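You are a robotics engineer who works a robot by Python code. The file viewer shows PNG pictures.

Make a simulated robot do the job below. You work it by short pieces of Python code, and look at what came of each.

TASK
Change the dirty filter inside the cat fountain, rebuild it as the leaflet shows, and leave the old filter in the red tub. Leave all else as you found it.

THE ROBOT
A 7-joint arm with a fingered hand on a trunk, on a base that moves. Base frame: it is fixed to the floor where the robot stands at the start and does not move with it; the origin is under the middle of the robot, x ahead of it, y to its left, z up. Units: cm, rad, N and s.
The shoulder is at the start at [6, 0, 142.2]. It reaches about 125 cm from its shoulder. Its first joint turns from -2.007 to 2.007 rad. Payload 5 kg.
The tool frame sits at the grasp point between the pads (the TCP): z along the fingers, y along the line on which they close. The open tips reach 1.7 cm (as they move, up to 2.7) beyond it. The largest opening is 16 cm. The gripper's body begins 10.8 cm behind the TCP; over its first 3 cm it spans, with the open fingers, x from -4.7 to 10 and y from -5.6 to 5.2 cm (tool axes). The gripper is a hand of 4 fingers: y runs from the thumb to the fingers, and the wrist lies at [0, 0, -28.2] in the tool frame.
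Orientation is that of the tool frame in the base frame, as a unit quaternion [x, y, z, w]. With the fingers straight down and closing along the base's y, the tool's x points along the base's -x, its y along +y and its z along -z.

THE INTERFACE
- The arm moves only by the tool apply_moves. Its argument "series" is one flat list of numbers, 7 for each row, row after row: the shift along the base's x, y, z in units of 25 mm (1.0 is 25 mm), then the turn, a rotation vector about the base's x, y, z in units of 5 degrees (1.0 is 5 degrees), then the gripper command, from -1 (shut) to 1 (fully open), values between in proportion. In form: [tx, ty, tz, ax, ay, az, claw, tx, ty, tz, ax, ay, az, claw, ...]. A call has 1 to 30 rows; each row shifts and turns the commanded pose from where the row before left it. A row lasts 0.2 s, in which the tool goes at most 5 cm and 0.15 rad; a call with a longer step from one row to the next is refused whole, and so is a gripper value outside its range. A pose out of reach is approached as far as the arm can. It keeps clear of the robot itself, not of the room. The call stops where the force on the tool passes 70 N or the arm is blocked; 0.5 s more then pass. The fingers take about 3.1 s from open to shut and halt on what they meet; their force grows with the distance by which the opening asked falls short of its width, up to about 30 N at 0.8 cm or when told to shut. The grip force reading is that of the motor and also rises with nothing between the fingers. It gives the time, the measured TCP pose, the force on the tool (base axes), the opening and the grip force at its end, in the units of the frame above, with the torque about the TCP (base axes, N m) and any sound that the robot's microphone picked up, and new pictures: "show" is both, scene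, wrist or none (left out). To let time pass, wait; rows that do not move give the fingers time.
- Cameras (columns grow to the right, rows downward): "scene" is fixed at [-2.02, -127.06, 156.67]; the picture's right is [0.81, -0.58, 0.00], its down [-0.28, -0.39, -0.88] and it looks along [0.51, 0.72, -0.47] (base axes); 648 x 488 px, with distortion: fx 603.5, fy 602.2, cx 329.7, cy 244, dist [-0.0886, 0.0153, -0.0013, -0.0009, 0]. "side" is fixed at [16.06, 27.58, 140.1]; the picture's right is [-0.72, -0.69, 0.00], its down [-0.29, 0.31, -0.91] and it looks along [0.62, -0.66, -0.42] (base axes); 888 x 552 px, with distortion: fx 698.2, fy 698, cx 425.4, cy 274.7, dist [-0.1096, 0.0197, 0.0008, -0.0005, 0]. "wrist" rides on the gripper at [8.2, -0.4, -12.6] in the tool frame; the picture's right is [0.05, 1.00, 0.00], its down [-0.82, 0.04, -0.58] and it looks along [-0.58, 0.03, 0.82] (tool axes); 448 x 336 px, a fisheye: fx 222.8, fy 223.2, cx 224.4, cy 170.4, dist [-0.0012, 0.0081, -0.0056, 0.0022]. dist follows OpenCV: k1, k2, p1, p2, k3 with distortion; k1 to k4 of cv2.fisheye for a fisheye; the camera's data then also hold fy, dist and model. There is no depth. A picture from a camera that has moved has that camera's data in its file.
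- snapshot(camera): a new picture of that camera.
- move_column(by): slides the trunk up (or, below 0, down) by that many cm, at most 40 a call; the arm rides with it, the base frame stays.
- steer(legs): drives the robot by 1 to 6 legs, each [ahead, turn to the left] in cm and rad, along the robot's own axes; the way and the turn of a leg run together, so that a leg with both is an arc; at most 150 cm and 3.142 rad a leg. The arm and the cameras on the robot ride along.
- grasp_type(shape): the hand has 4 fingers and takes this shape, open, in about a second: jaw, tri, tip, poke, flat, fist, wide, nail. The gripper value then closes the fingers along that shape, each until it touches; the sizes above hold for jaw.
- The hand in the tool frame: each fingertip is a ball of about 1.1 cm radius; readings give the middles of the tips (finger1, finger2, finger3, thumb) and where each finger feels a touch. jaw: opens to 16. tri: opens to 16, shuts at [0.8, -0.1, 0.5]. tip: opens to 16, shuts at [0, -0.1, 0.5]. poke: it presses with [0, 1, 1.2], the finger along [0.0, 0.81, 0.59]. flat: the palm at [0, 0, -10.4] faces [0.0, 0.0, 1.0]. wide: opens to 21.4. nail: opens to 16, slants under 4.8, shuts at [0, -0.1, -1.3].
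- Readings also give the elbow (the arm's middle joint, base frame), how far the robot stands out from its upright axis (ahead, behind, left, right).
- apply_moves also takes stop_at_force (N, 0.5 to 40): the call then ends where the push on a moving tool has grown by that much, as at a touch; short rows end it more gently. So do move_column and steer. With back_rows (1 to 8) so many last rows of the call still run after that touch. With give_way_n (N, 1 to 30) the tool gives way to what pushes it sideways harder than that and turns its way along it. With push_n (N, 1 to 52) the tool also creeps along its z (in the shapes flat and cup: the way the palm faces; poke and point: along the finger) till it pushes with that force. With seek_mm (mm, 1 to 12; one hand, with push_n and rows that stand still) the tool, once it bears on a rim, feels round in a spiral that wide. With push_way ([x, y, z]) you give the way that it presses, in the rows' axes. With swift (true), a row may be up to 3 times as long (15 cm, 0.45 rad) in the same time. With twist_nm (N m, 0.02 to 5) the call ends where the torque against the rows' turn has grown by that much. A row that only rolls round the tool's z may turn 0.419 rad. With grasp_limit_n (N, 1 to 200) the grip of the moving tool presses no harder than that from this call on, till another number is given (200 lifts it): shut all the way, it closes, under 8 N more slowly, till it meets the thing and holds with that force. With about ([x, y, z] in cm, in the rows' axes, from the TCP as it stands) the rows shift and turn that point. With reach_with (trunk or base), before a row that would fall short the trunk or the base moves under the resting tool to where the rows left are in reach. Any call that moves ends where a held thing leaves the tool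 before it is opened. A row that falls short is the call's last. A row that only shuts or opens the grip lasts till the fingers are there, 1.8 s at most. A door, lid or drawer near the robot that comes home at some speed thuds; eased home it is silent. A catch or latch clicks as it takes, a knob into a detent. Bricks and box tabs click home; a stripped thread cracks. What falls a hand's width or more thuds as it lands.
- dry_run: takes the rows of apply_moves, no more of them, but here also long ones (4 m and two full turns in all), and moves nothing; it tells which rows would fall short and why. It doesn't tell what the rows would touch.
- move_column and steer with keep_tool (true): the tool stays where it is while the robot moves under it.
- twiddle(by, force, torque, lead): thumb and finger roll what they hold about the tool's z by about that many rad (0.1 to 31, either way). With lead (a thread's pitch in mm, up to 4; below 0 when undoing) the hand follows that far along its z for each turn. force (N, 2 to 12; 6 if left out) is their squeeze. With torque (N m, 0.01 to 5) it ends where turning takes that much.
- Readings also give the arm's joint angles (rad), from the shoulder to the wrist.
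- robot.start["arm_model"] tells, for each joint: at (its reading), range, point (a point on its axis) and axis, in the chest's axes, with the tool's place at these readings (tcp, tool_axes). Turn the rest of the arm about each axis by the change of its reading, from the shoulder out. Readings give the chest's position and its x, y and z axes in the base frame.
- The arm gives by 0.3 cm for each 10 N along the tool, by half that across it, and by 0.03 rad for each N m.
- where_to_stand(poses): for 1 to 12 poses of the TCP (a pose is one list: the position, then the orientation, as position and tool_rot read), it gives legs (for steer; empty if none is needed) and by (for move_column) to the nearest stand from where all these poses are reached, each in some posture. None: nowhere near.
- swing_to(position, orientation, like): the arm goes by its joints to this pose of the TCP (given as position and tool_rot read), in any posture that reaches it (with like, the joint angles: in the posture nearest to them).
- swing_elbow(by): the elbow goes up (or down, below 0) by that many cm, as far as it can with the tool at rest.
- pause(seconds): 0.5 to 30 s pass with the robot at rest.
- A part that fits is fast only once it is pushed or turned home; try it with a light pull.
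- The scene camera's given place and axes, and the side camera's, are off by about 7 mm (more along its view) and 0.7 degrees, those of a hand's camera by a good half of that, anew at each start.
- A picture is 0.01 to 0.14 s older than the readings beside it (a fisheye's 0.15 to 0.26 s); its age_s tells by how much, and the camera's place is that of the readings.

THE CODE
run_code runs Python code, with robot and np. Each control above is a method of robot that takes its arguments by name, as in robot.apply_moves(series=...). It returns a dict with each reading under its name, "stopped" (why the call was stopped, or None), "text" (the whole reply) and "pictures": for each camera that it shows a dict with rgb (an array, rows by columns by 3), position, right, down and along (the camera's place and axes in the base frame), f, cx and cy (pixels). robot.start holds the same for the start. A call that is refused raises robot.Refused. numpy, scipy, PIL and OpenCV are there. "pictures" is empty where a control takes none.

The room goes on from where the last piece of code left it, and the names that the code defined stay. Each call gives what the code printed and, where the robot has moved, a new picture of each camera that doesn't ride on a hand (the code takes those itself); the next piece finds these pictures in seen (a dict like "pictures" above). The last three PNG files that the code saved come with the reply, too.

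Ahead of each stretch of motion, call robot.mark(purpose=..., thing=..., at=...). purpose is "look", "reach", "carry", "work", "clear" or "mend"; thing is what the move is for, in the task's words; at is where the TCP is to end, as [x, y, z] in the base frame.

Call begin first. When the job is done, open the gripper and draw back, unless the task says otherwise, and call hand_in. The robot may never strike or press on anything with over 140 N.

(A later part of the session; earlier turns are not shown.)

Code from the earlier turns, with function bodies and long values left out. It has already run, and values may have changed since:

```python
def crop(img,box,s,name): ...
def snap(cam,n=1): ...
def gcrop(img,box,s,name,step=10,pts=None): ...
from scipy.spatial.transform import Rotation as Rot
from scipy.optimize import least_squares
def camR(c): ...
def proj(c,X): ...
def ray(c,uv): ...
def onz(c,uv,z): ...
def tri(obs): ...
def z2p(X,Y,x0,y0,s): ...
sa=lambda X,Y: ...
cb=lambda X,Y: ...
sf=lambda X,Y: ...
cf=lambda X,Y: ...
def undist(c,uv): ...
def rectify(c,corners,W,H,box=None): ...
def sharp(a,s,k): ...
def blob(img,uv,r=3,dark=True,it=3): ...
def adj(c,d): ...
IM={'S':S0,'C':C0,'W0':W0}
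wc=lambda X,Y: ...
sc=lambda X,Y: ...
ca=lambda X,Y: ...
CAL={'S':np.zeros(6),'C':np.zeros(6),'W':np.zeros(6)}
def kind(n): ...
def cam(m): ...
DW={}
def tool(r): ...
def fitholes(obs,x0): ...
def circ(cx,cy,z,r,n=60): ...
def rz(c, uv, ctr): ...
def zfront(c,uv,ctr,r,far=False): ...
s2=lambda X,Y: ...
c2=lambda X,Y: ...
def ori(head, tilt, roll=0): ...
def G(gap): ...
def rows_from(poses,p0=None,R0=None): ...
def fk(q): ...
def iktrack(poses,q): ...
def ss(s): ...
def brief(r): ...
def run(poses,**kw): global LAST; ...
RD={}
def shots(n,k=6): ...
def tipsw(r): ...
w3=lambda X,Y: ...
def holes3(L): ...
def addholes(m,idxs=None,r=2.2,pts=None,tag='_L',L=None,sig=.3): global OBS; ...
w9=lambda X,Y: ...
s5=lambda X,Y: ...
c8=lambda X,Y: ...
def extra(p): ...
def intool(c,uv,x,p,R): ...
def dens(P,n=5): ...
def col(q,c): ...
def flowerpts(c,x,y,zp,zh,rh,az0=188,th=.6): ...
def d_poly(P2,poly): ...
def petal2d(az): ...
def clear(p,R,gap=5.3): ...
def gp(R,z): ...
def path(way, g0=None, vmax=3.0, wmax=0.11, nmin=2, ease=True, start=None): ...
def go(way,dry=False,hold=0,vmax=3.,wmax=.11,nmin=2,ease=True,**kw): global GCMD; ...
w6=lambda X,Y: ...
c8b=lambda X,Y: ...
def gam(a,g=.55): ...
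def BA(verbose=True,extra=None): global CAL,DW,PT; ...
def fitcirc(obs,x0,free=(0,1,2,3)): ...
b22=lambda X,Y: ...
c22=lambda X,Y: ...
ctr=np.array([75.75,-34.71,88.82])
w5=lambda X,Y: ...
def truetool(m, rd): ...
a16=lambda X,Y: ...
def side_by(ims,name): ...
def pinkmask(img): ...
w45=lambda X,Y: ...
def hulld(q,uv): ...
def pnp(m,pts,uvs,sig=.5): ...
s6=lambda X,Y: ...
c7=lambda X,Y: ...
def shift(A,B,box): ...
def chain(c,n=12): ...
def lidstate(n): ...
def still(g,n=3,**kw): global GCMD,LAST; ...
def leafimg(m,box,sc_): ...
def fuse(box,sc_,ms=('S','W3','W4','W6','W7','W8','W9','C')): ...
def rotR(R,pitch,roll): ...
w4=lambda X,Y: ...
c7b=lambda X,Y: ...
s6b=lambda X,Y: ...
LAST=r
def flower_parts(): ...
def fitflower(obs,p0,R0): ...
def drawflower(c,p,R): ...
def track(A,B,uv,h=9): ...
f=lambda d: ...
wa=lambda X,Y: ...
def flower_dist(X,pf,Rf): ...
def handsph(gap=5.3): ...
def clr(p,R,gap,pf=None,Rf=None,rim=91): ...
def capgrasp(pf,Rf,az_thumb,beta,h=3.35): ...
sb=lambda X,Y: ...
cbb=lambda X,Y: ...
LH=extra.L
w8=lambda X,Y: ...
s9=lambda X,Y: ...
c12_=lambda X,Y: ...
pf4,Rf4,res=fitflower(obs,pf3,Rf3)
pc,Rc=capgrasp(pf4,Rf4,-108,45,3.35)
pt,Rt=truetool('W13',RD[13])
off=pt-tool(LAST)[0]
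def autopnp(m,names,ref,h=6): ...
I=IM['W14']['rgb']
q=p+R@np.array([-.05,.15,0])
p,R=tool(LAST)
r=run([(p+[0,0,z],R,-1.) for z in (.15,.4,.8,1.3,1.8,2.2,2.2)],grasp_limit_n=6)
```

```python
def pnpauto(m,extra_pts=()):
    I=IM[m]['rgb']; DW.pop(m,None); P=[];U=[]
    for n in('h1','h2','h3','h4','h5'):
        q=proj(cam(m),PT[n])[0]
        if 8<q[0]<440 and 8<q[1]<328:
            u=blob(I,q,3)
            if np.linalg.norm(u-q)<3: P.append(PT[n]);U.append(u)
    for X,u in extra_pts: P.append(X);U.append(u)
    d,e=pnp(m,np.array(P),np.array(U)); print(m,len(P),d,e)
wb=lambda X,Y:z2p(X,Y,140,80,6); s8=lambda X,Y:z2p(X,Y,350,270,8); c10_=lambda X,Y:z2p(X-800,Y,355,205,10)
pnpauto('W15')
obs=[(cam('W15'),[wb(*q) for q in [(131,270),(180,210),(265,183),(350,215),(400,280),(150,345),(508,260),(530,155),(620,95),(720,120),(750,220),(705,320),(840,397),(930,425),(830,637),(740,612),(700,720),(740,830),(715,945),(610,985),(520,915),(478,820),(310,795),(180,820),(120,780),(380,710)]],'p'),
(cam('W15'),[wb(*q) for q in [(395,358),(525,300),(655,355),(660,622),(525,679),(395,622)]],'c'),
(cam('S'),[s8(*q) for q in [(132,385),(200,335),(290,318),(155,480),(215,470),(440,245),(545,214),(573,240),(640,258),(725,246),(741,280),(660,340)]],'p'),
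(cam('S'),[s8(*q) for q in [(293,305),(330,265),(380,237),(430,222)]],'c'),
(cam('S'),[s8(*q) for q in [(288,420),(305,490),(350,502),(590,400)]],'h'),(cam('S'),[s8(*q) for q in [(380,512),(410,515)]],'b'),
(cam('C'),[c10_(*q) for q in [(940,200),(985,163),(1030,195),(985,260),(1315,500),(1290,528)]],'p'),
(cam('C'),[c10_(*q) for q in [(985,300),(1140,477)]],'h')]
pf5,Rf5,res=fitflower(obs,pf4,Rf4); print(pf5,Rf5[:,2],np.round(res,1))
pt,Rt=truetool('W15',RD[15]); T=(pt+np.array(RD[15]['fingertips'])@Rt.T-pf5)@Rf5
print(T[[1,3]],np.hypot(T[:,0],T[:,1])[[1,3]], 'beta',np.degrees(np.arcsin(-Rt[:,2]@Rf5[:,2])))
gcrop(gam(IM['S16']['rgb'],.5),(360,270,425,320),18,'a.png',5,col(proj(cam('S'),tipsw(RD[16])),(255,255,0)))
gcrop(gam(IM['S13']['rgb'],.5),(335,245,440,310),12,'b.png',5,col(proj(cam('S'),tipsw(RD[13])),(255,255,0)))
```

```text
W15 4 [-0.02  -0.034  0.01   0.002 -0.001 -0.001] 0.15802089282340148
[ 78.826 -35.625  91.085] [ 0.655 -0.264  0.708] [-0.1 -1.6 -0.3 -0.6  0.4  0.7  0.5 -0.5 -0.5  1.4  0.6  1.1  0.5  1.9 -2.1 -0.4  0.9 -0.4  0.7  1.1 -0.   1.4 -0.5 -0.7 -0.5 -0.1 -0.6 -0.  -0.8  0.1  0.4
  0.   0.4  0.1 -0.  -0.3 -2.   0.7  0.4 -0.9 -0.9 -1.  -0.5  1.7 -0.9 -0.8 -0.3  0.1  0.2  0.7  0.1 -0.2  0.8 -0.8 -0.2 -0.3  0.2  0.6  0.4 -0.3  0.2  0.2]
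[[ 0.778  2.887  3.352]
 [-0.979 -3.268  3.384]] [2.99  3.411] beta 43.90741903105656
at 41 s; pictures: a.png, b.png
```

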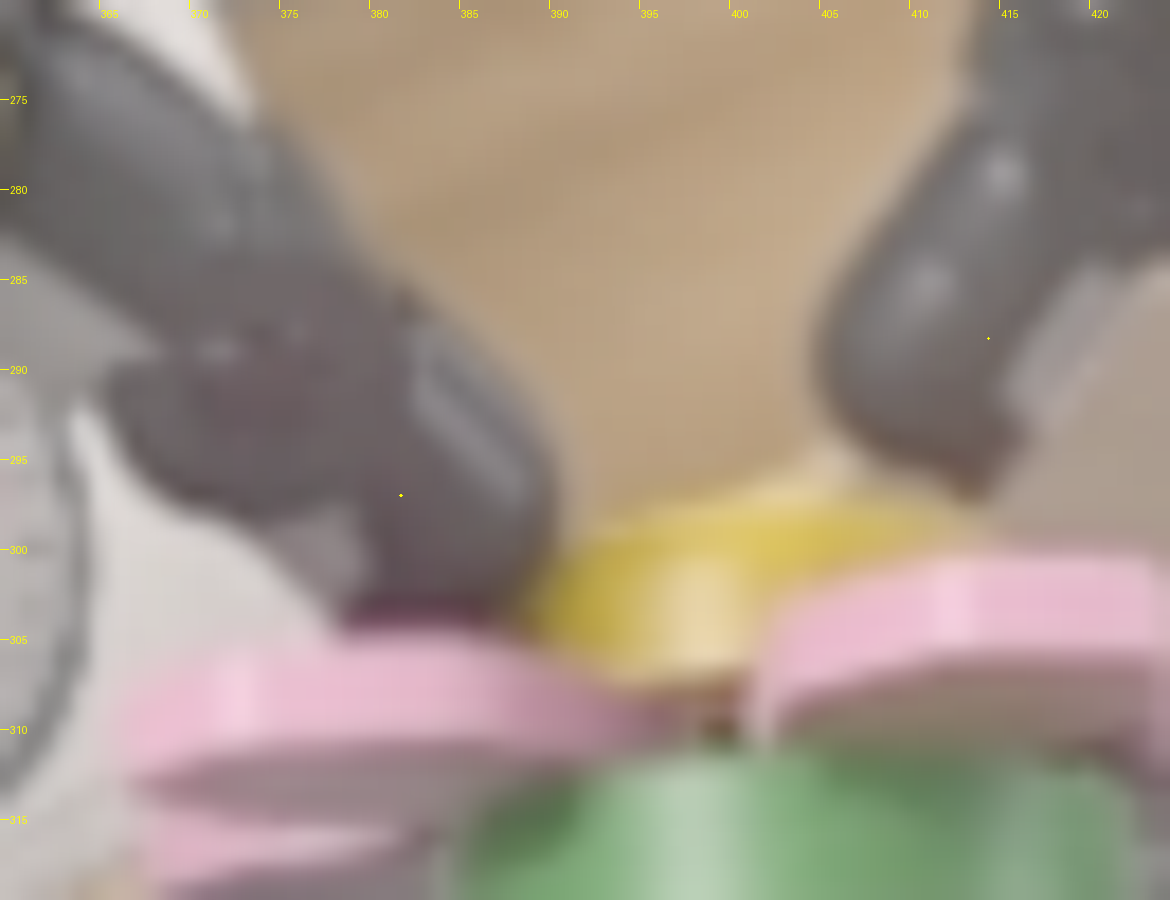

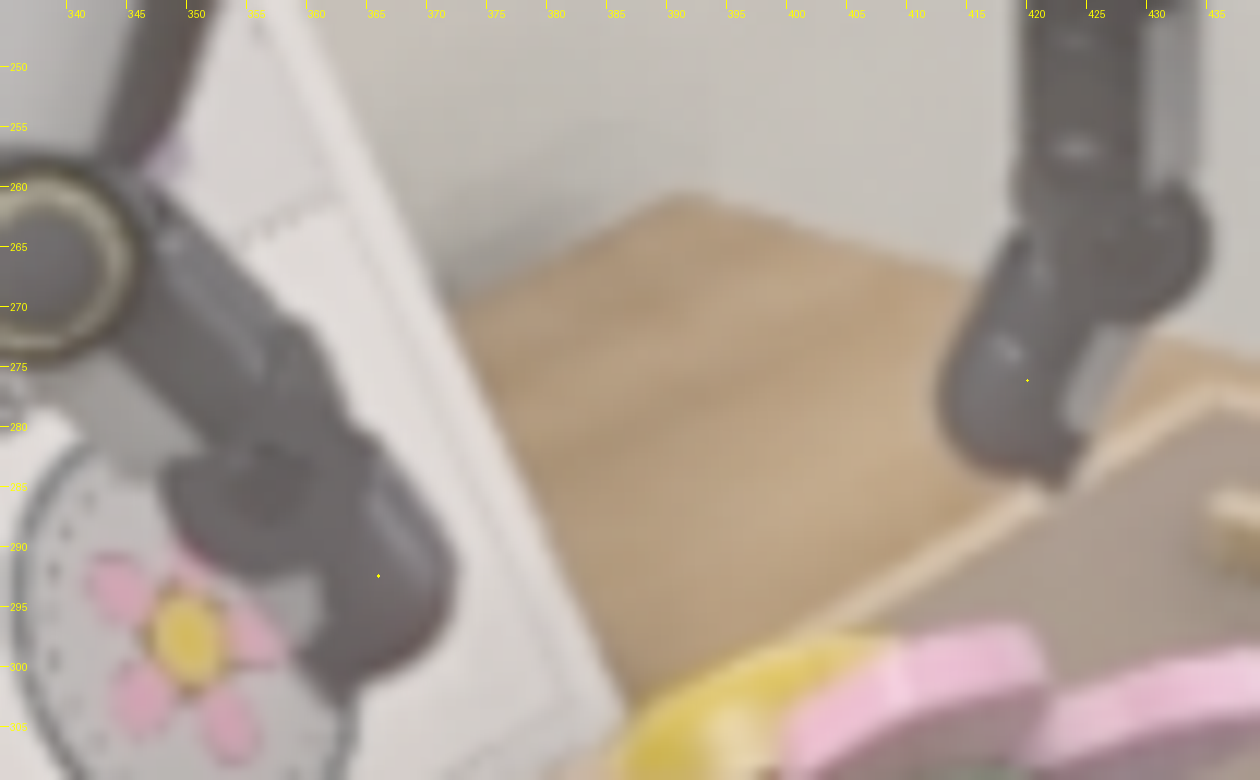

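```python
r=robot.pause(seconds=.5); LAST=r; brief(r); shots(16,6)
gcrop(IM['W16']['rgb'],(140,80,320,250),6,'a.png',10)
side_by([gcrop(IM['S16']['rgb'],(355,285,455,345),8,None,10),gcrop(IM['C16']['rgb'],(355,212,415,265),12,None,10)],'b.png')
pnpauto('W16')
```

```text
stopped : None | t : 41.5 | position : [81.13, -36.44, 95.94] | tool_rot : [0.957, -0.269, -0.015, 0.109] | wrist_force : [0.9, 0.0, 1.3] | mean force : [0.19, -0.59, 1.03] | torque : [-0.04, 0.0, -0.02] | finger_gap : 2.0 | grasp_force : 2.7 | fingertips : [[3.05, 11.74, -0.86], [-0.06, 1.85, 0.65], [-3.07, 11.84, -0.88], [-0.01, -2.24, 0.37]] | touch : [None, [-0.62, 1.55, 1.77], None, [-0.34, -1.66, 1.29]] | joint angles : [0.85, 1.518, 1.031, 1.138, 1.677, -1.246, -0.745] | chest position : [0.05, -0.02, 142.32] | 
W16 5 [ 0.005 -0.066 -0.003  0.003  0.    -0.002] 0.2069138634927299
at 41 s; pictures: scene, side, a.png, b.png
```

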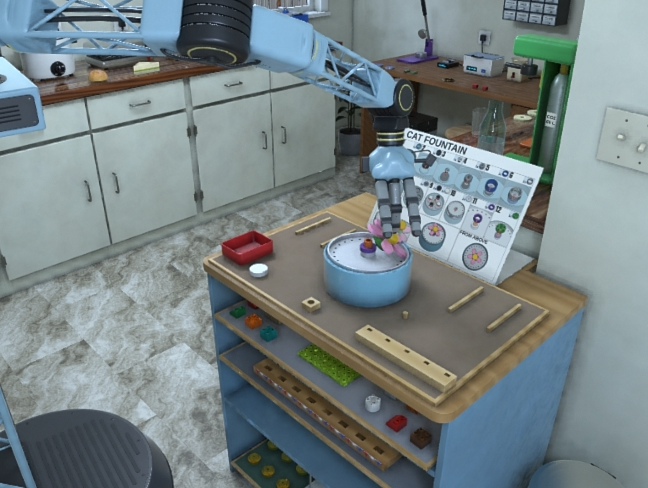

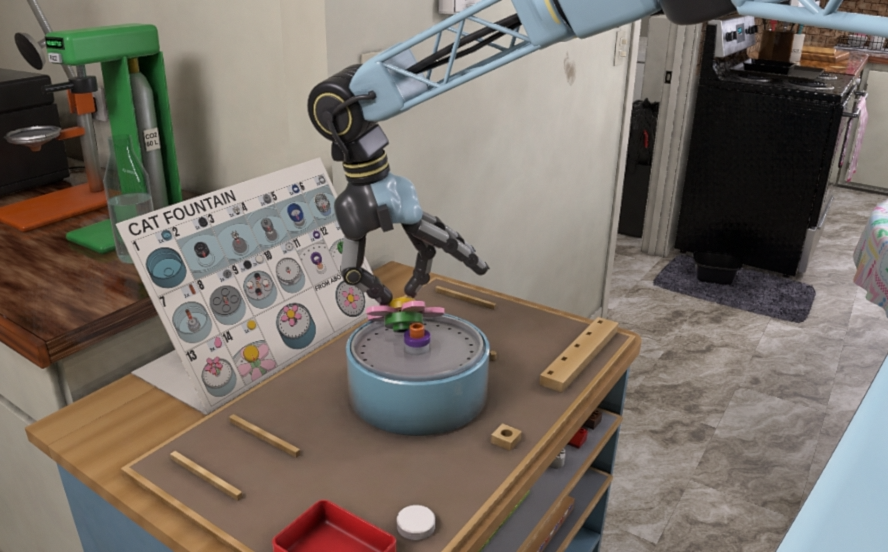

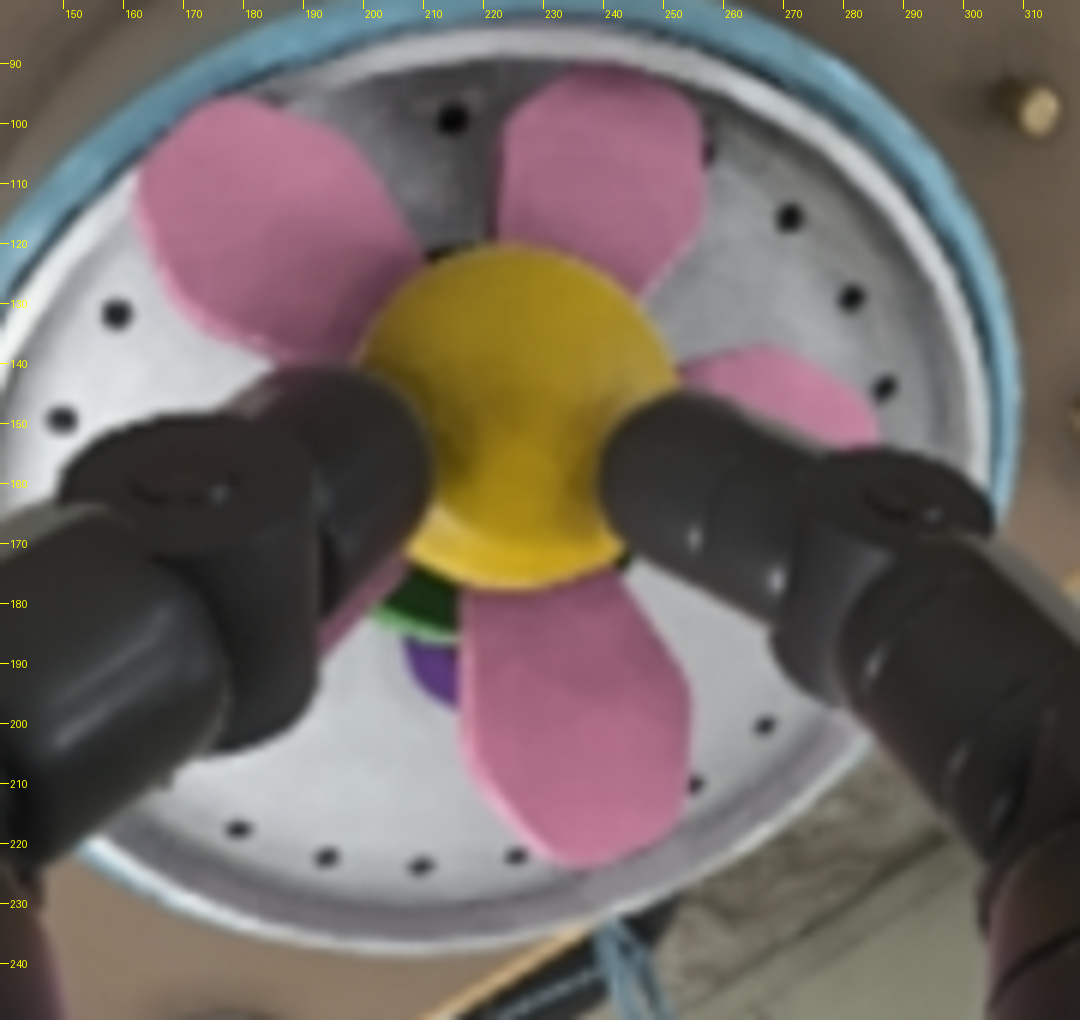

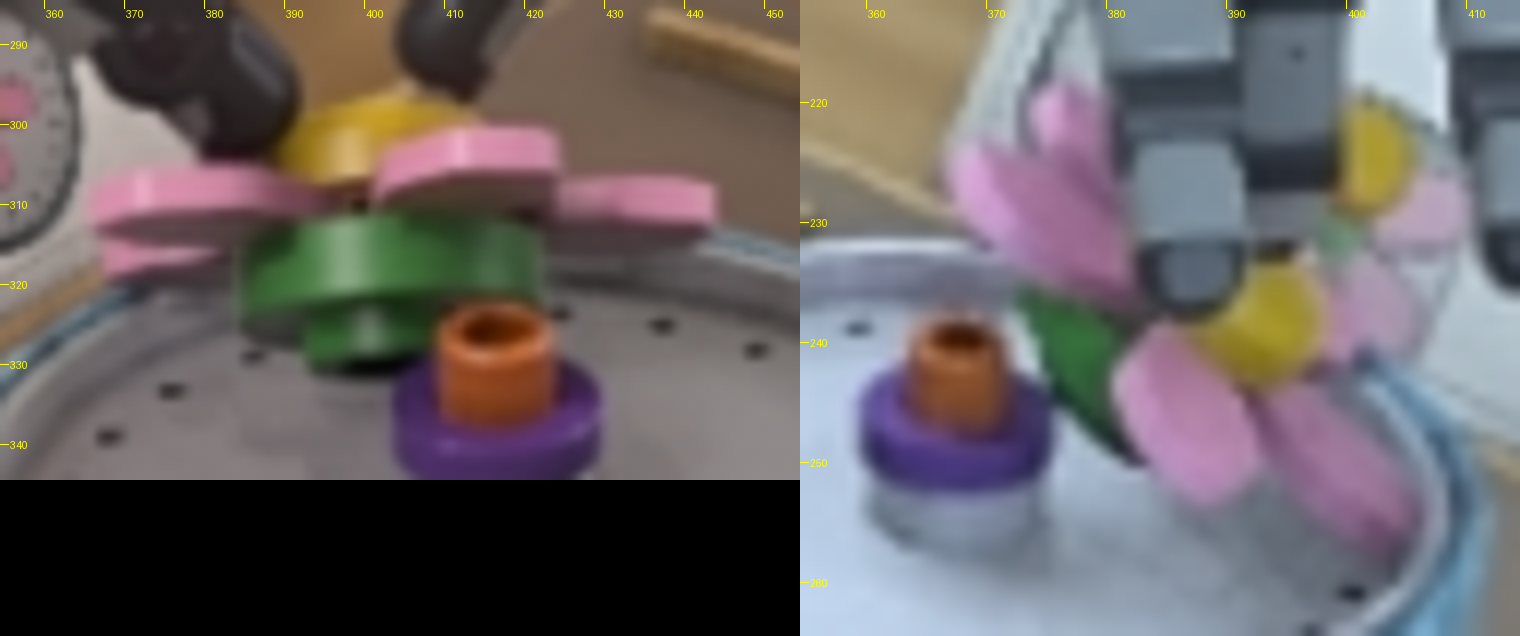

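```python
s8b=lambda X,Y:z2p(X,Y,355,285,8); c12b=lambda X,Y:z2p(X-800,Y,355,212,12)
obs=[(cam('W16'),[wb(*q) for q in [(135,195),(170,130),(230,97),(335,125),(390,200),(170,300),(230,345),(498,200),(510,115),(600,63),(685,95),(708,180),(670,255),(700,362),(770,345),(865,398),(655,635),(692,710),(680,815),(585,869),(510,830),(458,710),(460,620)]],'p'),
(cam('W16'),[wb(*q) for q in [(385,310),(510,243),(640,300),(675,370),(590,570),(510,590),(430,568)]],'c'),
(cam('S'),[s8b(*q) for q in [(90,205),(130,175),(230,164),(100,272),(160,280),(420,143),(520,127),(556,138),(640,176),(715,190),(713,220),(640,250)]],'p'),
(cam('S'),[s8b(*q) for q in [(278,165),(330,112),(400,95)]],'c'),
(cam('S'),[s8b(*q) for q in [(238,270),(243,315),(280,338),(545,270)]],'h'),(cam('S'),[s8b(*q) for q in [(305,355),(370,376)]],'b'),
(cam('C'),[c12b(*q) for q in [(945,170),(975,143),(985,235),(1030,110),(1070,80),(1110,400),(1160,480),(1215,503),(1420,515),(1385,553),(1320,510),(1420,300),(1375,260)]],'p'),
(cam('C'),[c12b(*q) for q in [(1018,295),(1060,390),(1135,465)]],'h')]
R0f=Rot.from_rotvec(np.radians(12)*np.array([.66,-.25,-.7])).as_matrix()@Rf5
pf6,Rf6,res=fitflower(obs,pf5+[0,0,.3],R0f); n=Rf6[:,2]; print(pf6,n,np.degrees(np.arccos(n[2])),np.degrees(np.arctan2(n[1],n[0])),np.round(res,1))
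for k in range(5): 
    X=pf6+Rf6@np.array([6.1*np.cos(np.radians(72*k)),6.1*np.sin(np.radians(72*k)),1.87]); print(k,X,np.linalg.norm(X[:2]-ctr[:2]))
# lid pose from its holes
def fitlid(obs,c0=None,R0=np.eye(3)):
    a=LH[4]+np.arange(24)*np.pi/12; L=np.c_[LH[3]*np.cos(a),LH[3]*np.sin(a),np.zeros(24)]
    c0=LH[:3] if c0 is None else c0
    def f(x):
        P=c0+x[:3]+L@(Rot.from_rotvec(x[3:]).as_matrix()@R0).T; r=[]
        for c,uvs in obs:
            q=proj(c,P)
            for uv in uvs: r+=list(q[np.argmin(np.linalg.norm(q-uv,axis=1))]-uv)
        return np.array(r)
    s=least_squares(f,np.zeros(6),loss='soft_l1',x_scale=[1,1,1,.1,.1,.1]); return c0+s.x[:3],Rot.from_rotvec(s.x[3:]).as_matrix()@R0,np.abs(s.fun).max()
pl,Rl,e=fitlid([(cam('W16'),[blob(IM['W16']['rgb'],wb(*q),3.5) for q in [(452,118),(790,217),(851,297),(885,387),(116,314),(62,419),(238,829),(327,857),(421,865),(765,725)]]),(cam('S'),[blob(IM['S16']['rgb'],s8b(*q),2.5) for q in [(171,390),(108,437),(662,325),(756,350)]])])
print(pl,Rl[:,2],np.degrees(np.arccos(Rl[2,2])),e)
gcrop(IM['W16']['rgb'],(140,80,320,250),6,'a.png',10,drawflower(cam('W16'),pf6,Rf6))
side_by([gcrop(IM['S16']['rgb'],(355,285,455,345),8,None,10,drawflower(cam('S'),pf6,Rf6)),gcrop(IM['C16']['rgb'],(355,212,415,265),12,None,10,drawflower(cam('C'),pf6,Rf6))],'b.png')
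```

```text
[ 79.181 -35.447  91.172] [ 0.462 -0.422  0.78 ] 38.73437753705825 -42.36352689139313 [-0.5 -1.  -0.7  0.   0.1  0.4  1.4 -1.5 -1.1 -1.8  0.4  0.8  0.   1.   1.3  0.5  0.4 -0.   0.4  0.8 -0.3  0.7  1.2  0.9  0.3 -0.5 -1.5 -1.1  0.1  0.5  0.7
 -0.8 -0.   0.  -0.8 -0.1  1.   0.2  0.2 -0.3 -1.1  0.6 -1.6 -1.   0.2  0.5  0.1 -0.4  1.   0.8 -0.6 -0.4 -0.5 -0.6 -0.7 -0.5  0.1  0.5  0.5 -0.4  0.1 -0.1
  5.2  3.8 -0.1  0.3  0.8]
0 [ 75.411 -34.617  96.252] 0.35136054980256465
1 [ 75.961 -40.765  92.603] 6.059159443614525
2 [ 82.156 -40.653  88.993] 8.73792939048383
3 [ 85.434 -34.435  90.41 ] 9.688151973315817
4 [ 81.266 -30.705  94.897] 6.816883873918231
[ 75.72  -34.616  88.993] [ 0.044 -0.017  0.999] 2.67964337680373 0.2765588765418556
at 41 s; pictures: a.png, b.png
```

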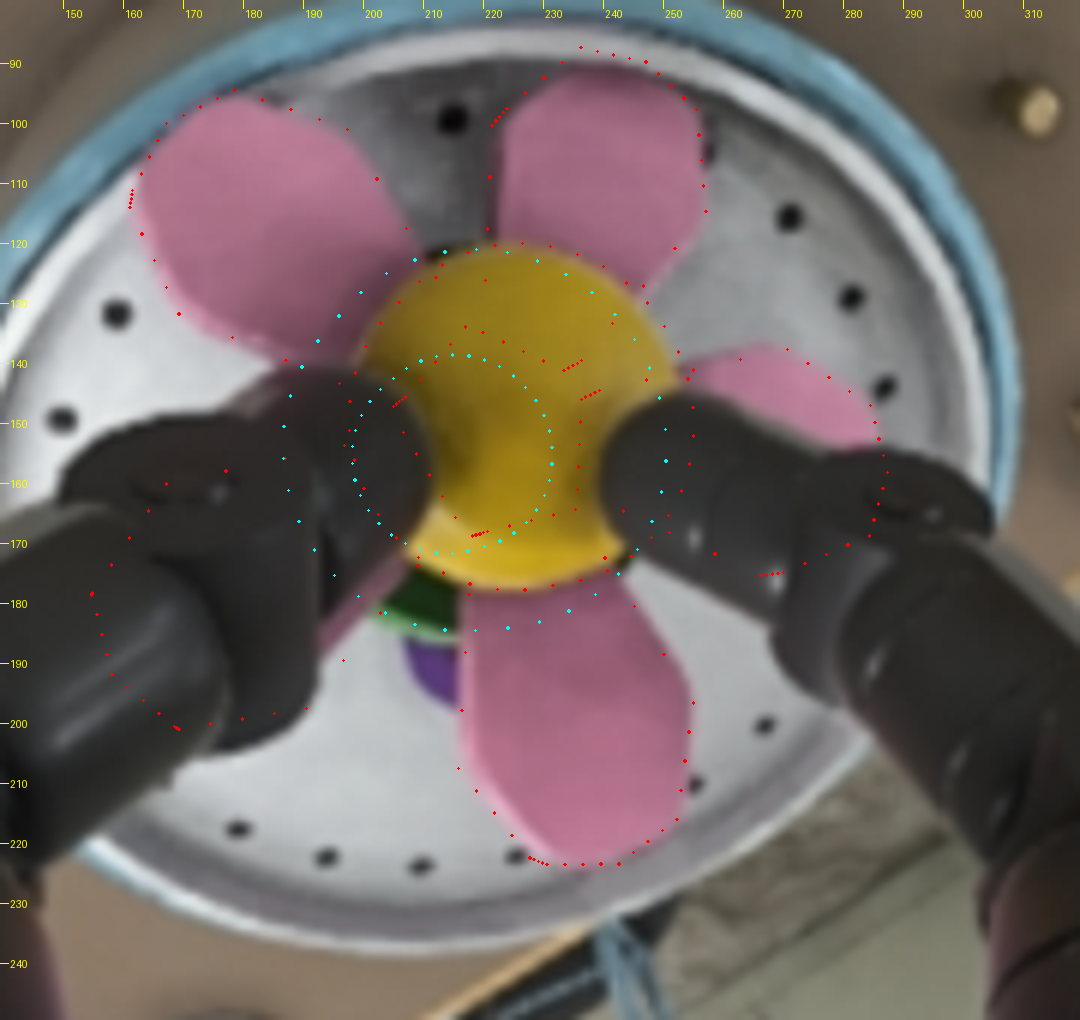

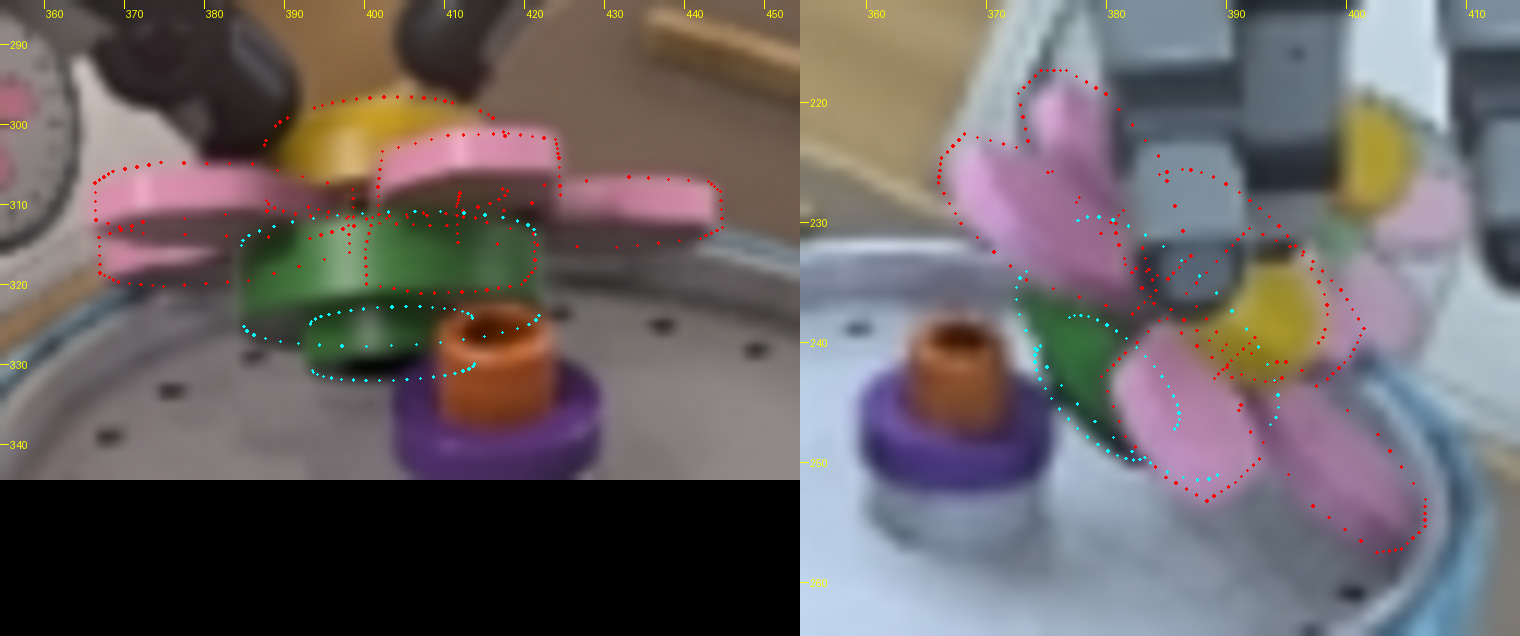

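```python
def handsph(gap=5.3,idle=12.35):
    h=gap/2; k=(gap-5.3)/1.54
    it=np.array([12.35,-1.4]) if idle>12 else np.array([10.4,0.]); b=np.array([3.7,-11.]); mid=lambda s:tuple(b+(it-b)*s)
    ch={'f2':[((0,h+1.05,.6),1.1),((0,5.05+.55*k,-1.55-.1*k),1.2),((0,5.95+.35*k,-5.6),1.35),((0,3.7,-11),1.35)],
        'th':[((0,-h-1.25,.38),1.3),((0,-4.6-.55*k,-1.95-.1*k),1.35),((0,-6.4-.3*k,-5.7),1.55),((0,-4,-11),1.55)],
        'f3':[((-3,*it),1.1),((-3,*mid(.8)),1.2),((-3,*mid(.46)),1.35),((-3,3.7,-11),1.35)],
        'f1':[((3,*it),1.1),((3,*mid(.8)),1.2),((3,*mid(.46)),1.35),((3,3.7,-11),1.35)]}
    out={n:chain(c,9) for n,c in ch.items()}
    out['nail']=np.array([(x,h+1.1,1.85,.08) for x in(-.65,.65)]+[(x,-h-1.3,1.85,.08) for x in(-.75,.75)])
    out['body']=np.array([(x,y,z,1.) for x in(-3.7,0,3.7) for y in np.linspace(-4.6,4.2,6) for z in(-11.6,-14,-16)]+[(-5.6,y,z,1) for y in(-1,1) for z in(-14,-16.5)]+[(8.5,-.4,-13,2)])
    return out
LID=[pl,Rl]
def clr(p,R,gap,pf=None,Rf=None,idle=12.35):
    S=np.concatenate(list(handsph(gap,idle).values())); X=p+S[:,:3]@R.T; rr=np.linalg.norm(X[:,:2]-ctr[:2],axis=1)
    L=(X-LID[0])@LID[1]; rl=np.hypot(L[:,0],L[:,1])
    o={'bowl':(np.hypot(np.maximum(np.maximum(rr-10.2,9.5-rr),0),np.maximum(X[:,2]-89.75,0))-S[:,3]).min(),
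       'lid':(np.minimum(np.hypot(np.maximum(np.maximum(rl-9.4,8.9-rl),0),np.maximum(L[:,2]-1.25,0)),np.hypot(np.maximum(rl-9.4,0),np.maximum(L[:,2],0)))-S[:,3]).min(),
       'ring':(np.hypot(np.maximum(rl-1.85,0),np.maximum(L[:,2]-2.3,0))-S[:,3]).min(),
       'pipe':(np.hypot(np.maximum(rr-1,0),np.maximum(X[:,2]-92.7,0))-S[:,3]).min()}
    if pf is not None:
        for n,d in zip(('petal','cap','hub'),flower_dist(X,pf,Rf)): o[n]=(d-S[:,3]).min()
    return {k:round(float(v),2) for k,v in o.items()}
def hubgrasp(pf,Rf,az,beta,h,roll=0):
    a=np.radians(az); d=-np.array([np.cos(a),np.sin(a),0]); n=np.array([0,0,1.]); b=np.radians(beta)
    z=d*np.cos(b)-n*np.sin(b); x=d*np.sin(b)+n*np.cos(b); Rl_=np.c_[x,np.cross(z,x),z]@Rot.from_rotvec([0,0,np.radians(roll)]).as_matrix(); R=Rf@Rl_
    return pf+Rf[:,2]*h-R@np.array([0,0,.5]),R,Rf@d
print('upslope',np.degrees(np.arctan2(Rf6[2,1],Rf6[2,0])))
for az in(-48,-42,-36,-30,-24):
  for b in(12,18,24,30):
    p_,R_,d=hubgrasp(pf6,Rf6,az,b,.25,-1.5)
    print(az,b,clr(p_,R_,5.35,pf6,Rf6),'| in:',{k:min(clr(p_-d*s,R_,6.4,pf6,Rf6)[k] for s in range(0,9)) for k in('lid','ring','pipe','petal')})
```

```text
upslope -18.417320501926724
-48 12 {'bowl': 1.08, 'lid': -0.08, 'ring': 0.31, 'pipe': 0.02, 'petal': -0.62, 'cap': 1.4, 'hub': -0.05} | in: {'lid': -0.08, 'ring': 0.54, 'pipe': -0.14, 'petal': -0.42}
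-48 18 {'bowl': 1.11, 'lid': -0.08, 'ring': 0.29, 'pipe': 0.08, 'petal': -0.8, 'cap': 1.41, 'hub': -0.05} | in: {'lid': -0.08, 'ring': 0.52, 'pipe': -0.15, 'petal': -0.53}
-48 24 {'bowl': 1.11, 'lid': -0.08, 'ring': 0.28, 'pipe': 0.14, 'petal': -0.83, 'cap': 1.39, 'hub': -0.05} | in: {'lid': -0.08, 'ring': 0.51, 'pipe': -0.15, 'petal': -0.62}
-48 30 {'bowl': 1.11, 'lid': -0.08, 'ring': 0.27, 'pipe': 0.18, 'petal': -0.82, 'cap': 1.34, 'hub': -0.05} | in: {'lid': -0.08, 'ring': 0.5, 'pipe': -0.16, 'petal': -0.74}
-42 12 {'bowl': 1.35, 'lid': 0.06, 'ring': 0.3, 'pipe': 0.28, 'petal': -0.36, 'cap': 1.4, 'hub': -0.05} | in: {'lid': -0.06, 'ring': 0.55, 'pipe': -0.1, 'petal': -0.19}
-42 18 {'bowl': 1.35, 'lid': 0.04, 'ring': 0.29, 'pipe': 0.36, 'petal': -0.43, 'cap': 1.41, 'hub': -0.05} | in: {'lid': -0.08, 'ring': 0.54, 'pipe': -0.11, 'petal': -0.31}
-42 24 {'bowl': 1.34, 'lid': 0.03, 'ring': 0.28, 'pipe': 0.42, 'petal': -0.39, 'cap': 1.39, 'hub': -0.05} | in: {'lid': -0.08, 'ring': 0.53, 'pipe': -0.12, 'petal': -0.41}
-42 30 {'bowl': 1.34, 'lid': 0.04, 'ring': 0.27, 'pipe': 0.48, 'petal': -0.45, 'cap': 1.34, 'hub': -0.05} | in: {'lid': -0.08, 'ring': 0.52, 'pipe': -0.13, 'petal': -0.47}
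-36 12 {'bowl': 1.53, 'lid': 0.27, 'ring': 0.38, 'pipe': 0.58, 'petal': -0.2, 'cap': 1.4, 'hub': -0.05} | in: {'lid': 0.18, 'ring': 0.59, 'pipe': 0.03, 'petal': -0.16}
-36 18 {'bowl': 1.53, 'lid': 0.25, 'ring': 0.37, 'pipe': 0.66, 'petal': -0.36, 'cap': 1.41, 'hub': -0.05} | in: {'lid': 0.16, 'ring': 0.57, 'pipe': 0.02, 'petal': -0.34}
-36 24 {'bowl': 1.53, 'lid': 0.25, 'ring': 0.36, 'pipe': 0.73, 'petal': -0.48, 'cap': 1.39, 'hub': -0.05} | in: {'lid': 0.15, 'ring': 0.56, 'pipe': 0.01, 'petal': -0.48}
-36 30 {'bowl': 1.53, 'lid': 0.26, 'ring': 0.35, 'pipe': 0.8, 'petal': -0.52, 'cap': 1.34, 'hub': -0.05} | in: {'lid': 0.17, 'ring': 0.55, 'pipe': 0.0, 'petal': -0.58}
-30 12 {'bowl': 1.71, 'lid': 0.49, 'ring': 0.53, 'pipe': 0.9, 'petal': -0.53, 'cap': 1.4, 'hub': -0.05} | in: {'lid': 0.43, 'ring': 0.58, 'pipe': 0.24, 'petal': -0.38}
-30 18 {'bowl': 1.71, 'lid': 0.47, 'ring': 0.53, 'pipe': 0.99, 'petal': -0.76, 'cap': 1.41, 'hub': -0.05} | in: {'lid': 0.41, 'ring': 0.57, 'pipe': 0.23, 'petal': -0.6}
-30 24 {'bowl': 1.72, 'lid': 0.47, 'ring': 0.52, 'pipe': 1.06, 'petal': -0.84, 'cap': 1.39, 'hub': -0.05} | in: {'lid': 0.41, 'ring': 0.56, 'pipe': 0.22, 'petal': -0.77}
-30 30 {'bowl': 1.72, 'lid': 0.49, 'ring': 0.51, 'pipe': 1.14, 'petal': -0.87, 'cap': 1.34, 'hub': -0.05} | in: {'lid': 0.43, 'ring': 0.55, 'pipe': 0.21, 'petal': -0.86}
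-24 12 {'bowl': 1.05, 'lid': 0.71, 'ring': 0.71, 'pipe': 1.26, 'petal': -0.68, 'cap': 1.4, 'hub': -0.05} | in: {'lid': 0.7, 'ring': 0.67, 'pipe': 0.41, 'petal': -0.55}
-24 18 {'bowl': 1.39, 'lid': 0.71, 'ring': 0.73, 'pipe': 1.33, 'petal': -1.02, 'cap': 1.41, 'hub': -0.05} | in: {'lid': 0.68, 'ring': 0.66, 'pipe': 0.4, 'petal': -0.83}
-24 24 {'bowl': 1.73, 'lid': 0.71, 'ring': 0.72, 'pipe': 1.41, 'petal': -1.31, 'cap': 1.39, 'hub': -0.05} | in: {'lid': 0.68, 'ring': 0.65, 'pipe': 0.39, 'petal': -0.98}
-24 30 {'bowl': 1.94, 'lid': 0.72, 'ring': 0.72, 'pipe': 1.48, 'petal': -1.28, 'cap': 1.34, 'hub': -0.05} | in: {'lid': 0.7, 'ring': 0.64, 'pipe': 0.38, 'petal': -1.21}
at 41 s; pictures: none, as the robot has not moved
```

```python
def petgrasp(pf,Rf,az_thumb,h=1.6,beta=90):
    a=np.radians(az_thumb); y=-np.array([np.cos(a),np.sin(a),0]); n=np.array([0,0,1.]); d=np.cross(n,y); b=np.radians(beta)
    z=d*np.cos(b)-n*np.sin(b); R=Rf@np.c_[np.cross(y,z),y,z]
    return pf+Rf[:,2]*h+R@np.array([0,1.42,-.5]),R
def jawsph(gap,g13=None):
    S=[]
    for x,g in((0,gap),(3,g13 or gap),(-3,g13 or gap)):
        h=g/2; S.append(chain([((x,h+1.05,.6),1.1),((x,np.interp(g,[2,7.5,16],[3.3,5.9,8.4]),-1.8),1.2),((x,np.interp(g,[2,7.5,16],[4.9,6.5,6.5]),-5.6),1.35),((x,3.7,-11),1.35)],9))
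        S.append(np.array([(x+s,h+1.1,1.85,.08) for s in(-.65,.65)]))
    h=gap/2; S.append(chain([((0,-h-1.25,.38),1.3),((0,-np.interp(gap,[2,7.5,16],[3.3,5.4,8.3]),-2.1),1.35),((0,-np.interp(gap,[2,7.5,16],[5.6,6.8,6.7]),-5.8),1.55),((0,-4,-11),1.55)],9))
    S.append(np.array([(s,-h-1.3,1.85,.08) for s in(-.75,.75)]))
    S.append(handsph()['body']); return np.concatenate(S)
def clrS(S,p,R,pf=None,Rf=None):
    X=p+S[:,:3]@R.T; rr=np.linalg.norm(X[:,:2]-ctr[:2],axis=1)
    L=(X-LID[0])@LID[1]; rl=np.hypot(L[:,0],L[:,1])
    o={'bowl':(np.hypot(np.maximum(np.maximum(rr-10.2,9.5-rr),0),np.maximum(X[:,2]-89.75,0))-S[:,3]).min(),
       'lid':(np.minimum(np.hypot(np.maximum(np.maximum(rl-9.4,8.9-rl),0),np.maximum(L[:,2]-1.25,0)),np.hypot(np.maximum(rl-9.4,0),np.maximum(L[:,2],0)))-S[:,3]).min(),
       'ring':(np.hypot(np.maximum(rl-1.85,0),np.maximum(L[:,2]-2.3,0))-S[:,3]).min(),
       'pipe':(np.hypot(np.maximum(rr-1,0),np.maximum(X[:,2]-92.7,0))-S[:,3]).min()}
    if pf is not None:
        for n,d in zip(('petal','cap','hub'),flower_dist(X,pf,Rf)): o[n]=(d-S[:,3]).min()
    return {k:round(float(v),2) for k,v in o.items()}
pj,Rj=petgrasp(pf6,Rf6,-108); print(pj,Rj)
for g,g13 in((11.5,None),(10.6,None),(9.4,None),(9.4,6),(9.4,4),(9.4,2.8)): print(g,g13,clrS(jawsph(g,g13),pj,Rj,pf6,Rf6))
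p,R=tool(LAST); n6=Rf6[:,2]
prej=pj+n6*5.5
way=[(p+n6*1.5,R,G(3)),(prej,Rj,G(9))]
GCMD=G(2.4)
ps=go(way,dry=True,vmax=1.2,wmax=.08)
print([min(clr(a,b,(g+1)*8,pf6,Rf6).values()) for a,b,g in ps])
ps2=ps+[(pj,Rj,0.)]; print(robot.dry_run(series=rows_from(ps2))['text']); print(iktrack(ps2,LAST['joint angles'])[-1])
```

```text
[ 79.201 -37.387  92.804] [[ 0.581 -0.67  -0.462]
 [-0.52  -0.743  0.422]
 [-0.626 -0.005 -0.78 ]]
11.5 None {'bowl': -0.28, 'lid': -0.74, 'ring': 4.6, 'pipe': 4.78, 'petal': 0.29, 'cap': 1.85, 'hub': 1.61}
10.6 None {'bowl': -0.07, 'lid': -0.72, 'ring': 4.23, 'pipe': 4.36, 'petal': 0.05, 'cap': 1.52, 'hub': 1.16}
9.4 None {'bowl': 0.23, 'lid': -0.46, 'ring': 3.76, 'pipe': 3.81, 'petal': -0.15, 'cap': 1.04, 'hub': 0.56}
9.4 6 {'bowl': 0.88, 'lid': 0.19, 'ring': 2.61, 'pipe': 2.32, 'petal': -0.15, 'cap': 1.04, 'hub': 0.56}
9.4 4 {'bowl': 1.2, 'lid': 0.21, 'ring': 1.94, 'pipe': 1.55, 'petal': -0.15, 'cap': 1.04, 'hub': 0.56}
9.4 2.8 {'bowl': 1.35, 'lid': 0.22, 'ring': 1.65, 'pipe': 1.16, 'petal': -0.15, 'cap': 1.04, 'hub': 0.56}
14 would fall short: row 9, 10, 11, 12 (row 9: the arm is stretched; short by 0.3 cm and 0.07 rad; no clear posture reaches the last pose from here; it does with the base 20.0 cm ahead and 0.0 to the left; with reach_with the robot looks for a place from which the rows are in reach)
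[0.3, 0.66, 0.75, 0.86, 1.0, 1.18, 1.4, 1.64, 1.9, 2.15, 2.37, 2.57, 2.74, 2.88]
would fall short: row 9, 10, 11, 12, 13, 14, 15 (row 9: the arm is stretched; short by 0.4 cm and 0.087 rad; no clear posture reaches the last pose from here; it does with the base 20.0 cm ahead and 0.0 to the left; it does with the tool turned by [-0.349, -0.384, 0.0] rad about the base axes; with reach_with the robot looks for a place from which the rows are in reach)
fingertips at the last pose, as now bent (base frame): [[73.5, -48.0, 91.5], [77.7, -38.4, 92.3], [70.0, -44.8, 95.3], [80.5, -35.5, 92.5]]
(array([ 0.606,  1.806,  1.262,  0.18 ,  2.03 , -1.82 , -1.261]), np.float64(3.0908577864005764))
at 41 s; pictures: scene, side
```

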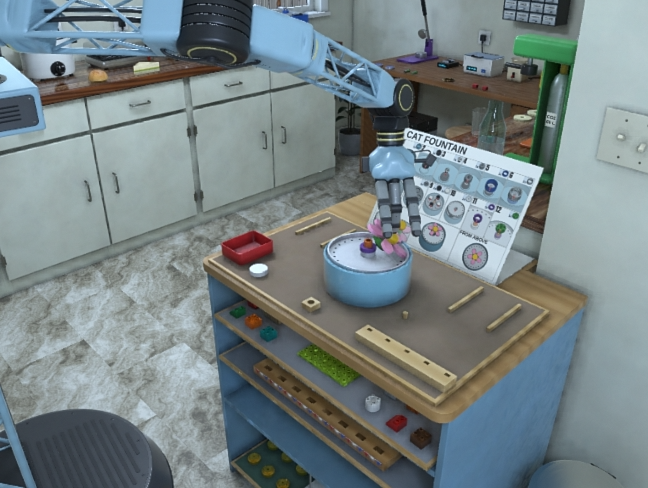

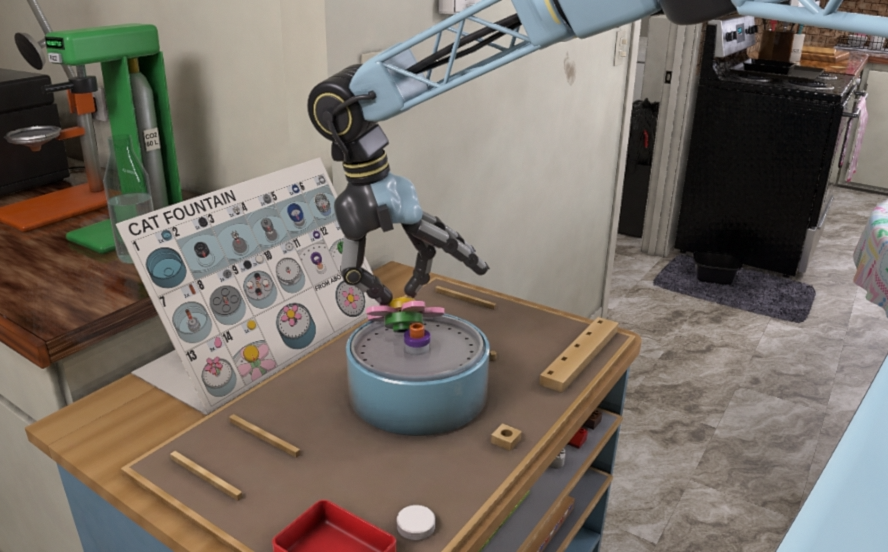

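```python
def tipsph(gap,idle=12.35):
    J=jawsph(gap); n1=29
    S=np.r_[J[:n1],J[3*n1:]]; H=handsph(5.3,idle)
    return np.r_[S,H['f1'],H['f3']]
def petgrasp(pf,Rf,az_thumb,h=1.5,beta=90,off=1.2):
    a=np.radians(az_thumb); y=-np.array([np.cos(a),np.sin(a),0]); n=np.array([0,0,1.]); d=np.cross(n,y); b=np.radians(beta)
    z=d*np.cos(b)-n*np.sin(b); R=Rf@np.c_[np.cross(y,z),y,z]
    return pf+Rf[:,2]*h+R@np.array([0,off,-.5]),R
for b in (75,70,65):
    pj,Rj=petgrasp(pf6,Rf6,-108,1.5,b)
    print(b,pj,[clrS(tipsph(g),pj,Rj,pf6,Rf6) for g in(11.3,9.8)],clrS(tipsph(9.8,10.4),pj,Rj))
    prej=pj-Rj[:,2]*4.2
    way=[(p+n6*1.2,R,G(4)),(prej,Rj,G(11.3)),(pj,Rj,G(11.3))]
    ps=go(way,dry=True,vmax=1.,wmax=.07); print(iktrack(ps,LAST['joint angles'])[-1])
    print([min(clrS(tipsph((g+1)*8),a,b_,pf6,Rf6).values()) for a,b_,g in ps])
```

```text
75 [ 79.219 -37.107  92.795] [{'bowl': 1.35, 'lid': 0.9, 'ring': 4.5, 'pipe': 5.21, 'petal': 0.2, 'cap': 2.02, 'hub': 1.72}, {'bowl': 1.84, 'lid': 1.3, 'ring': 3.89, 'pipe': 4.59, 'petal': -0.23, 'cap': 1.45, 'hub': 0.97}] {'bowl': 1.47, 'lid': 1.3, 'ring': 3.89, 'pipe': 4.59}
17 every row is in reach
(array([ 0.673,  1.771,  1.264,  0.362,  1.958, -1.654, -1.169]), np.float64(0.0005242027362584167))
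[0.27, 0.84, 1.03, 1.21, 1.33, 1.38, 1.44, 1.52, 1.66, 1.82, 2.02, 1.68, 1.2, 0.73, 0.29, 0.22, 0.2]
70 [ 79.189 -37.079  92.811] [{'bowl': 1.32, 'lid': 0.9, 'ring': 4.51, 'pipe': 5.21, 'petal': 0.14, 'cap': 2.04, 'hub': 1.72}, {'bowl': 1.79, 'lid': 1.26, 'ring': 3.9, 'pipe': 4.59, 'petal': -0.31, 'cap': 1.45, 'hub': 0.97}] {'bowl': 1.68, 'lid': 1.26, 'ring': 3.9, 'pipe': 4.59}
16 every row is in reach
(array([ 0.807,  1.72 ,  1.232,  0.665,  1.931, -1.519, -1.018]), np.float64(2.9829210482448096e-05))
[0.27, 0.84, 1.05, 1.26, 1.29, 1.31, 1.35, 1.45, 1.62, 1.85, 1.52, 1.06, 0.61, 0.2, 0.15, 0.14]
65 [ 79.158 -37.051  92.823] [{'bowl': 1.31, 'lid': 0.91, 'ring': 4.51, 'pipe': 5.22, 'petal': 0.08, 'cap': 2.06, 'hub': 1.72}, {'bowl': 1.75, 'lid': 1.23, 'ring': 3.9, 'pipe': 4.6, 'petal': -0.39, 'cap': 1.46, 'hub': 0.97}] {'bowl': 1.75, 'lid': 1.23, 'ring': 3.9, 'pipe': 4.6}
15 every row is in reach
(array([ 0.879,  1.683,  1.206,  0.844,  1.891, -1.41 , -0.92 ]), np.float64(5.007150264587099e-05))
[0.27, 0.84, 1.09, 1.24, 1.21, 1.2, 1.25, 1.38, 1.66, 1.36, 0.94, 0.49, 0.1, 0.07, 0.08]
at 41 s; pictures: scene, side
```

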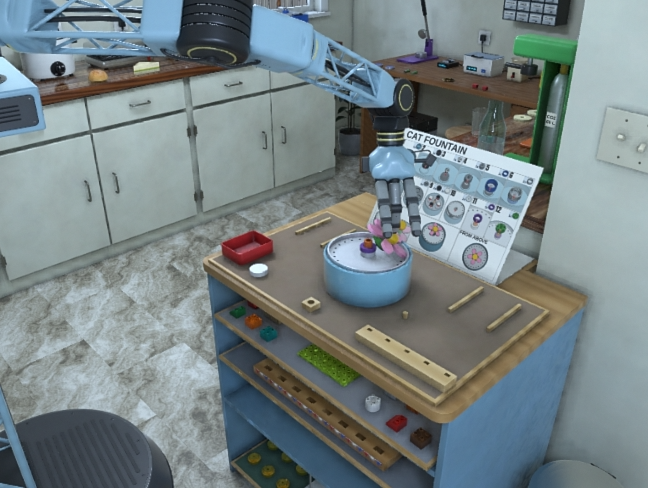

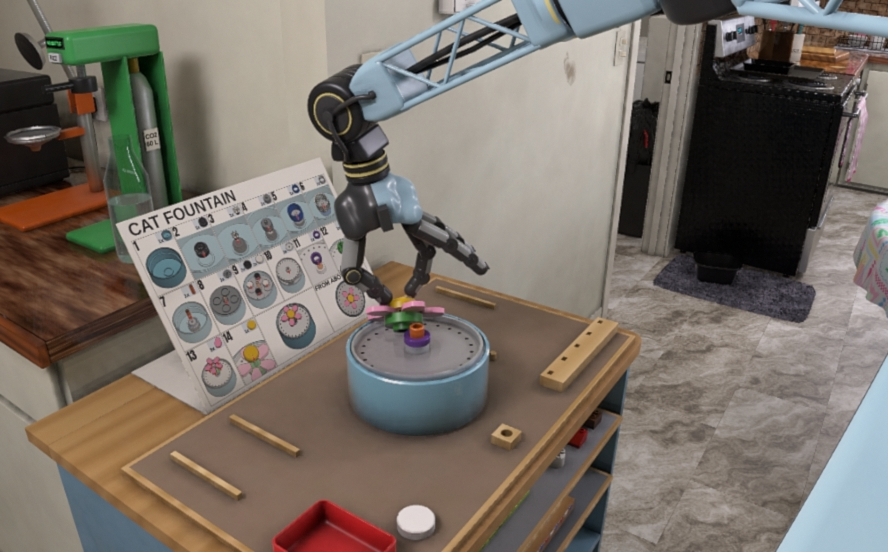

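```python
pj,Rj=petgrasp(pf6,Rf6,-108,1.5,72)
prej=pj-Rj[:,2]*4.2
robot.mark(purpose='mend',thing='flower of the cat fountain, across its petals',at=pj.tolist())
r=go([(p+n6*1.0,R,G(3.5)),(prej,Rj,G(12))],vmax=1.,wmax=.05,nmin=11)
shots(17,6); pnpauto('W17')
gcrop(IM['W17']['rgb'],(120,50,330,240),6,'a.png',10,drawflower(cam('W17'),pf6,Rf6))
side_by([gcrop(IM['S17']['rgb'],(355,285,455,345),8,None,10,drawflower(cam('S'),pf6,Rf6)),gcrop(IM['C17']['rgb'],(355,212,415,265),12,None,10,drawflower(cam('C'),pf6,Rf6))],'b.png')
```

```text
stopped : None | t : 44.8 | position : [80.2, -37.96, 96.55] | tool_rot : [0.918, -0.354, -0.166, -0.065] | wrist_force : [-0.5, -0.5, 0.9] | torque : [-0.01, -0.02, -0.02] | finger_gap : 7.11 | grasp_force : 0.3 | fingertips : [[3.01, 12.2, -1.21], [-0.04, 4.57, 0.74], [-3.08, 12.42, -1.49], [0.02, -4.82, 0.39]] | joint angles : [0.742, 1.688, 1.197, 0.529, 2.011, -1.6, -1.089] | joints allow a turn about the tool's z of : [4.189, -1.92] | chest position : [0.04, -0.02, 142.32] | 
  err to goal [-0.093  0.139 -0.183] [-0.247 -0.038 -0.157]
W17 3 [-0.032 -0.05   0.003  0.002 -0.001 -0.002] 0.16527434669654895
at 46 s; pictures: scene, side, a.png, b.png
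```

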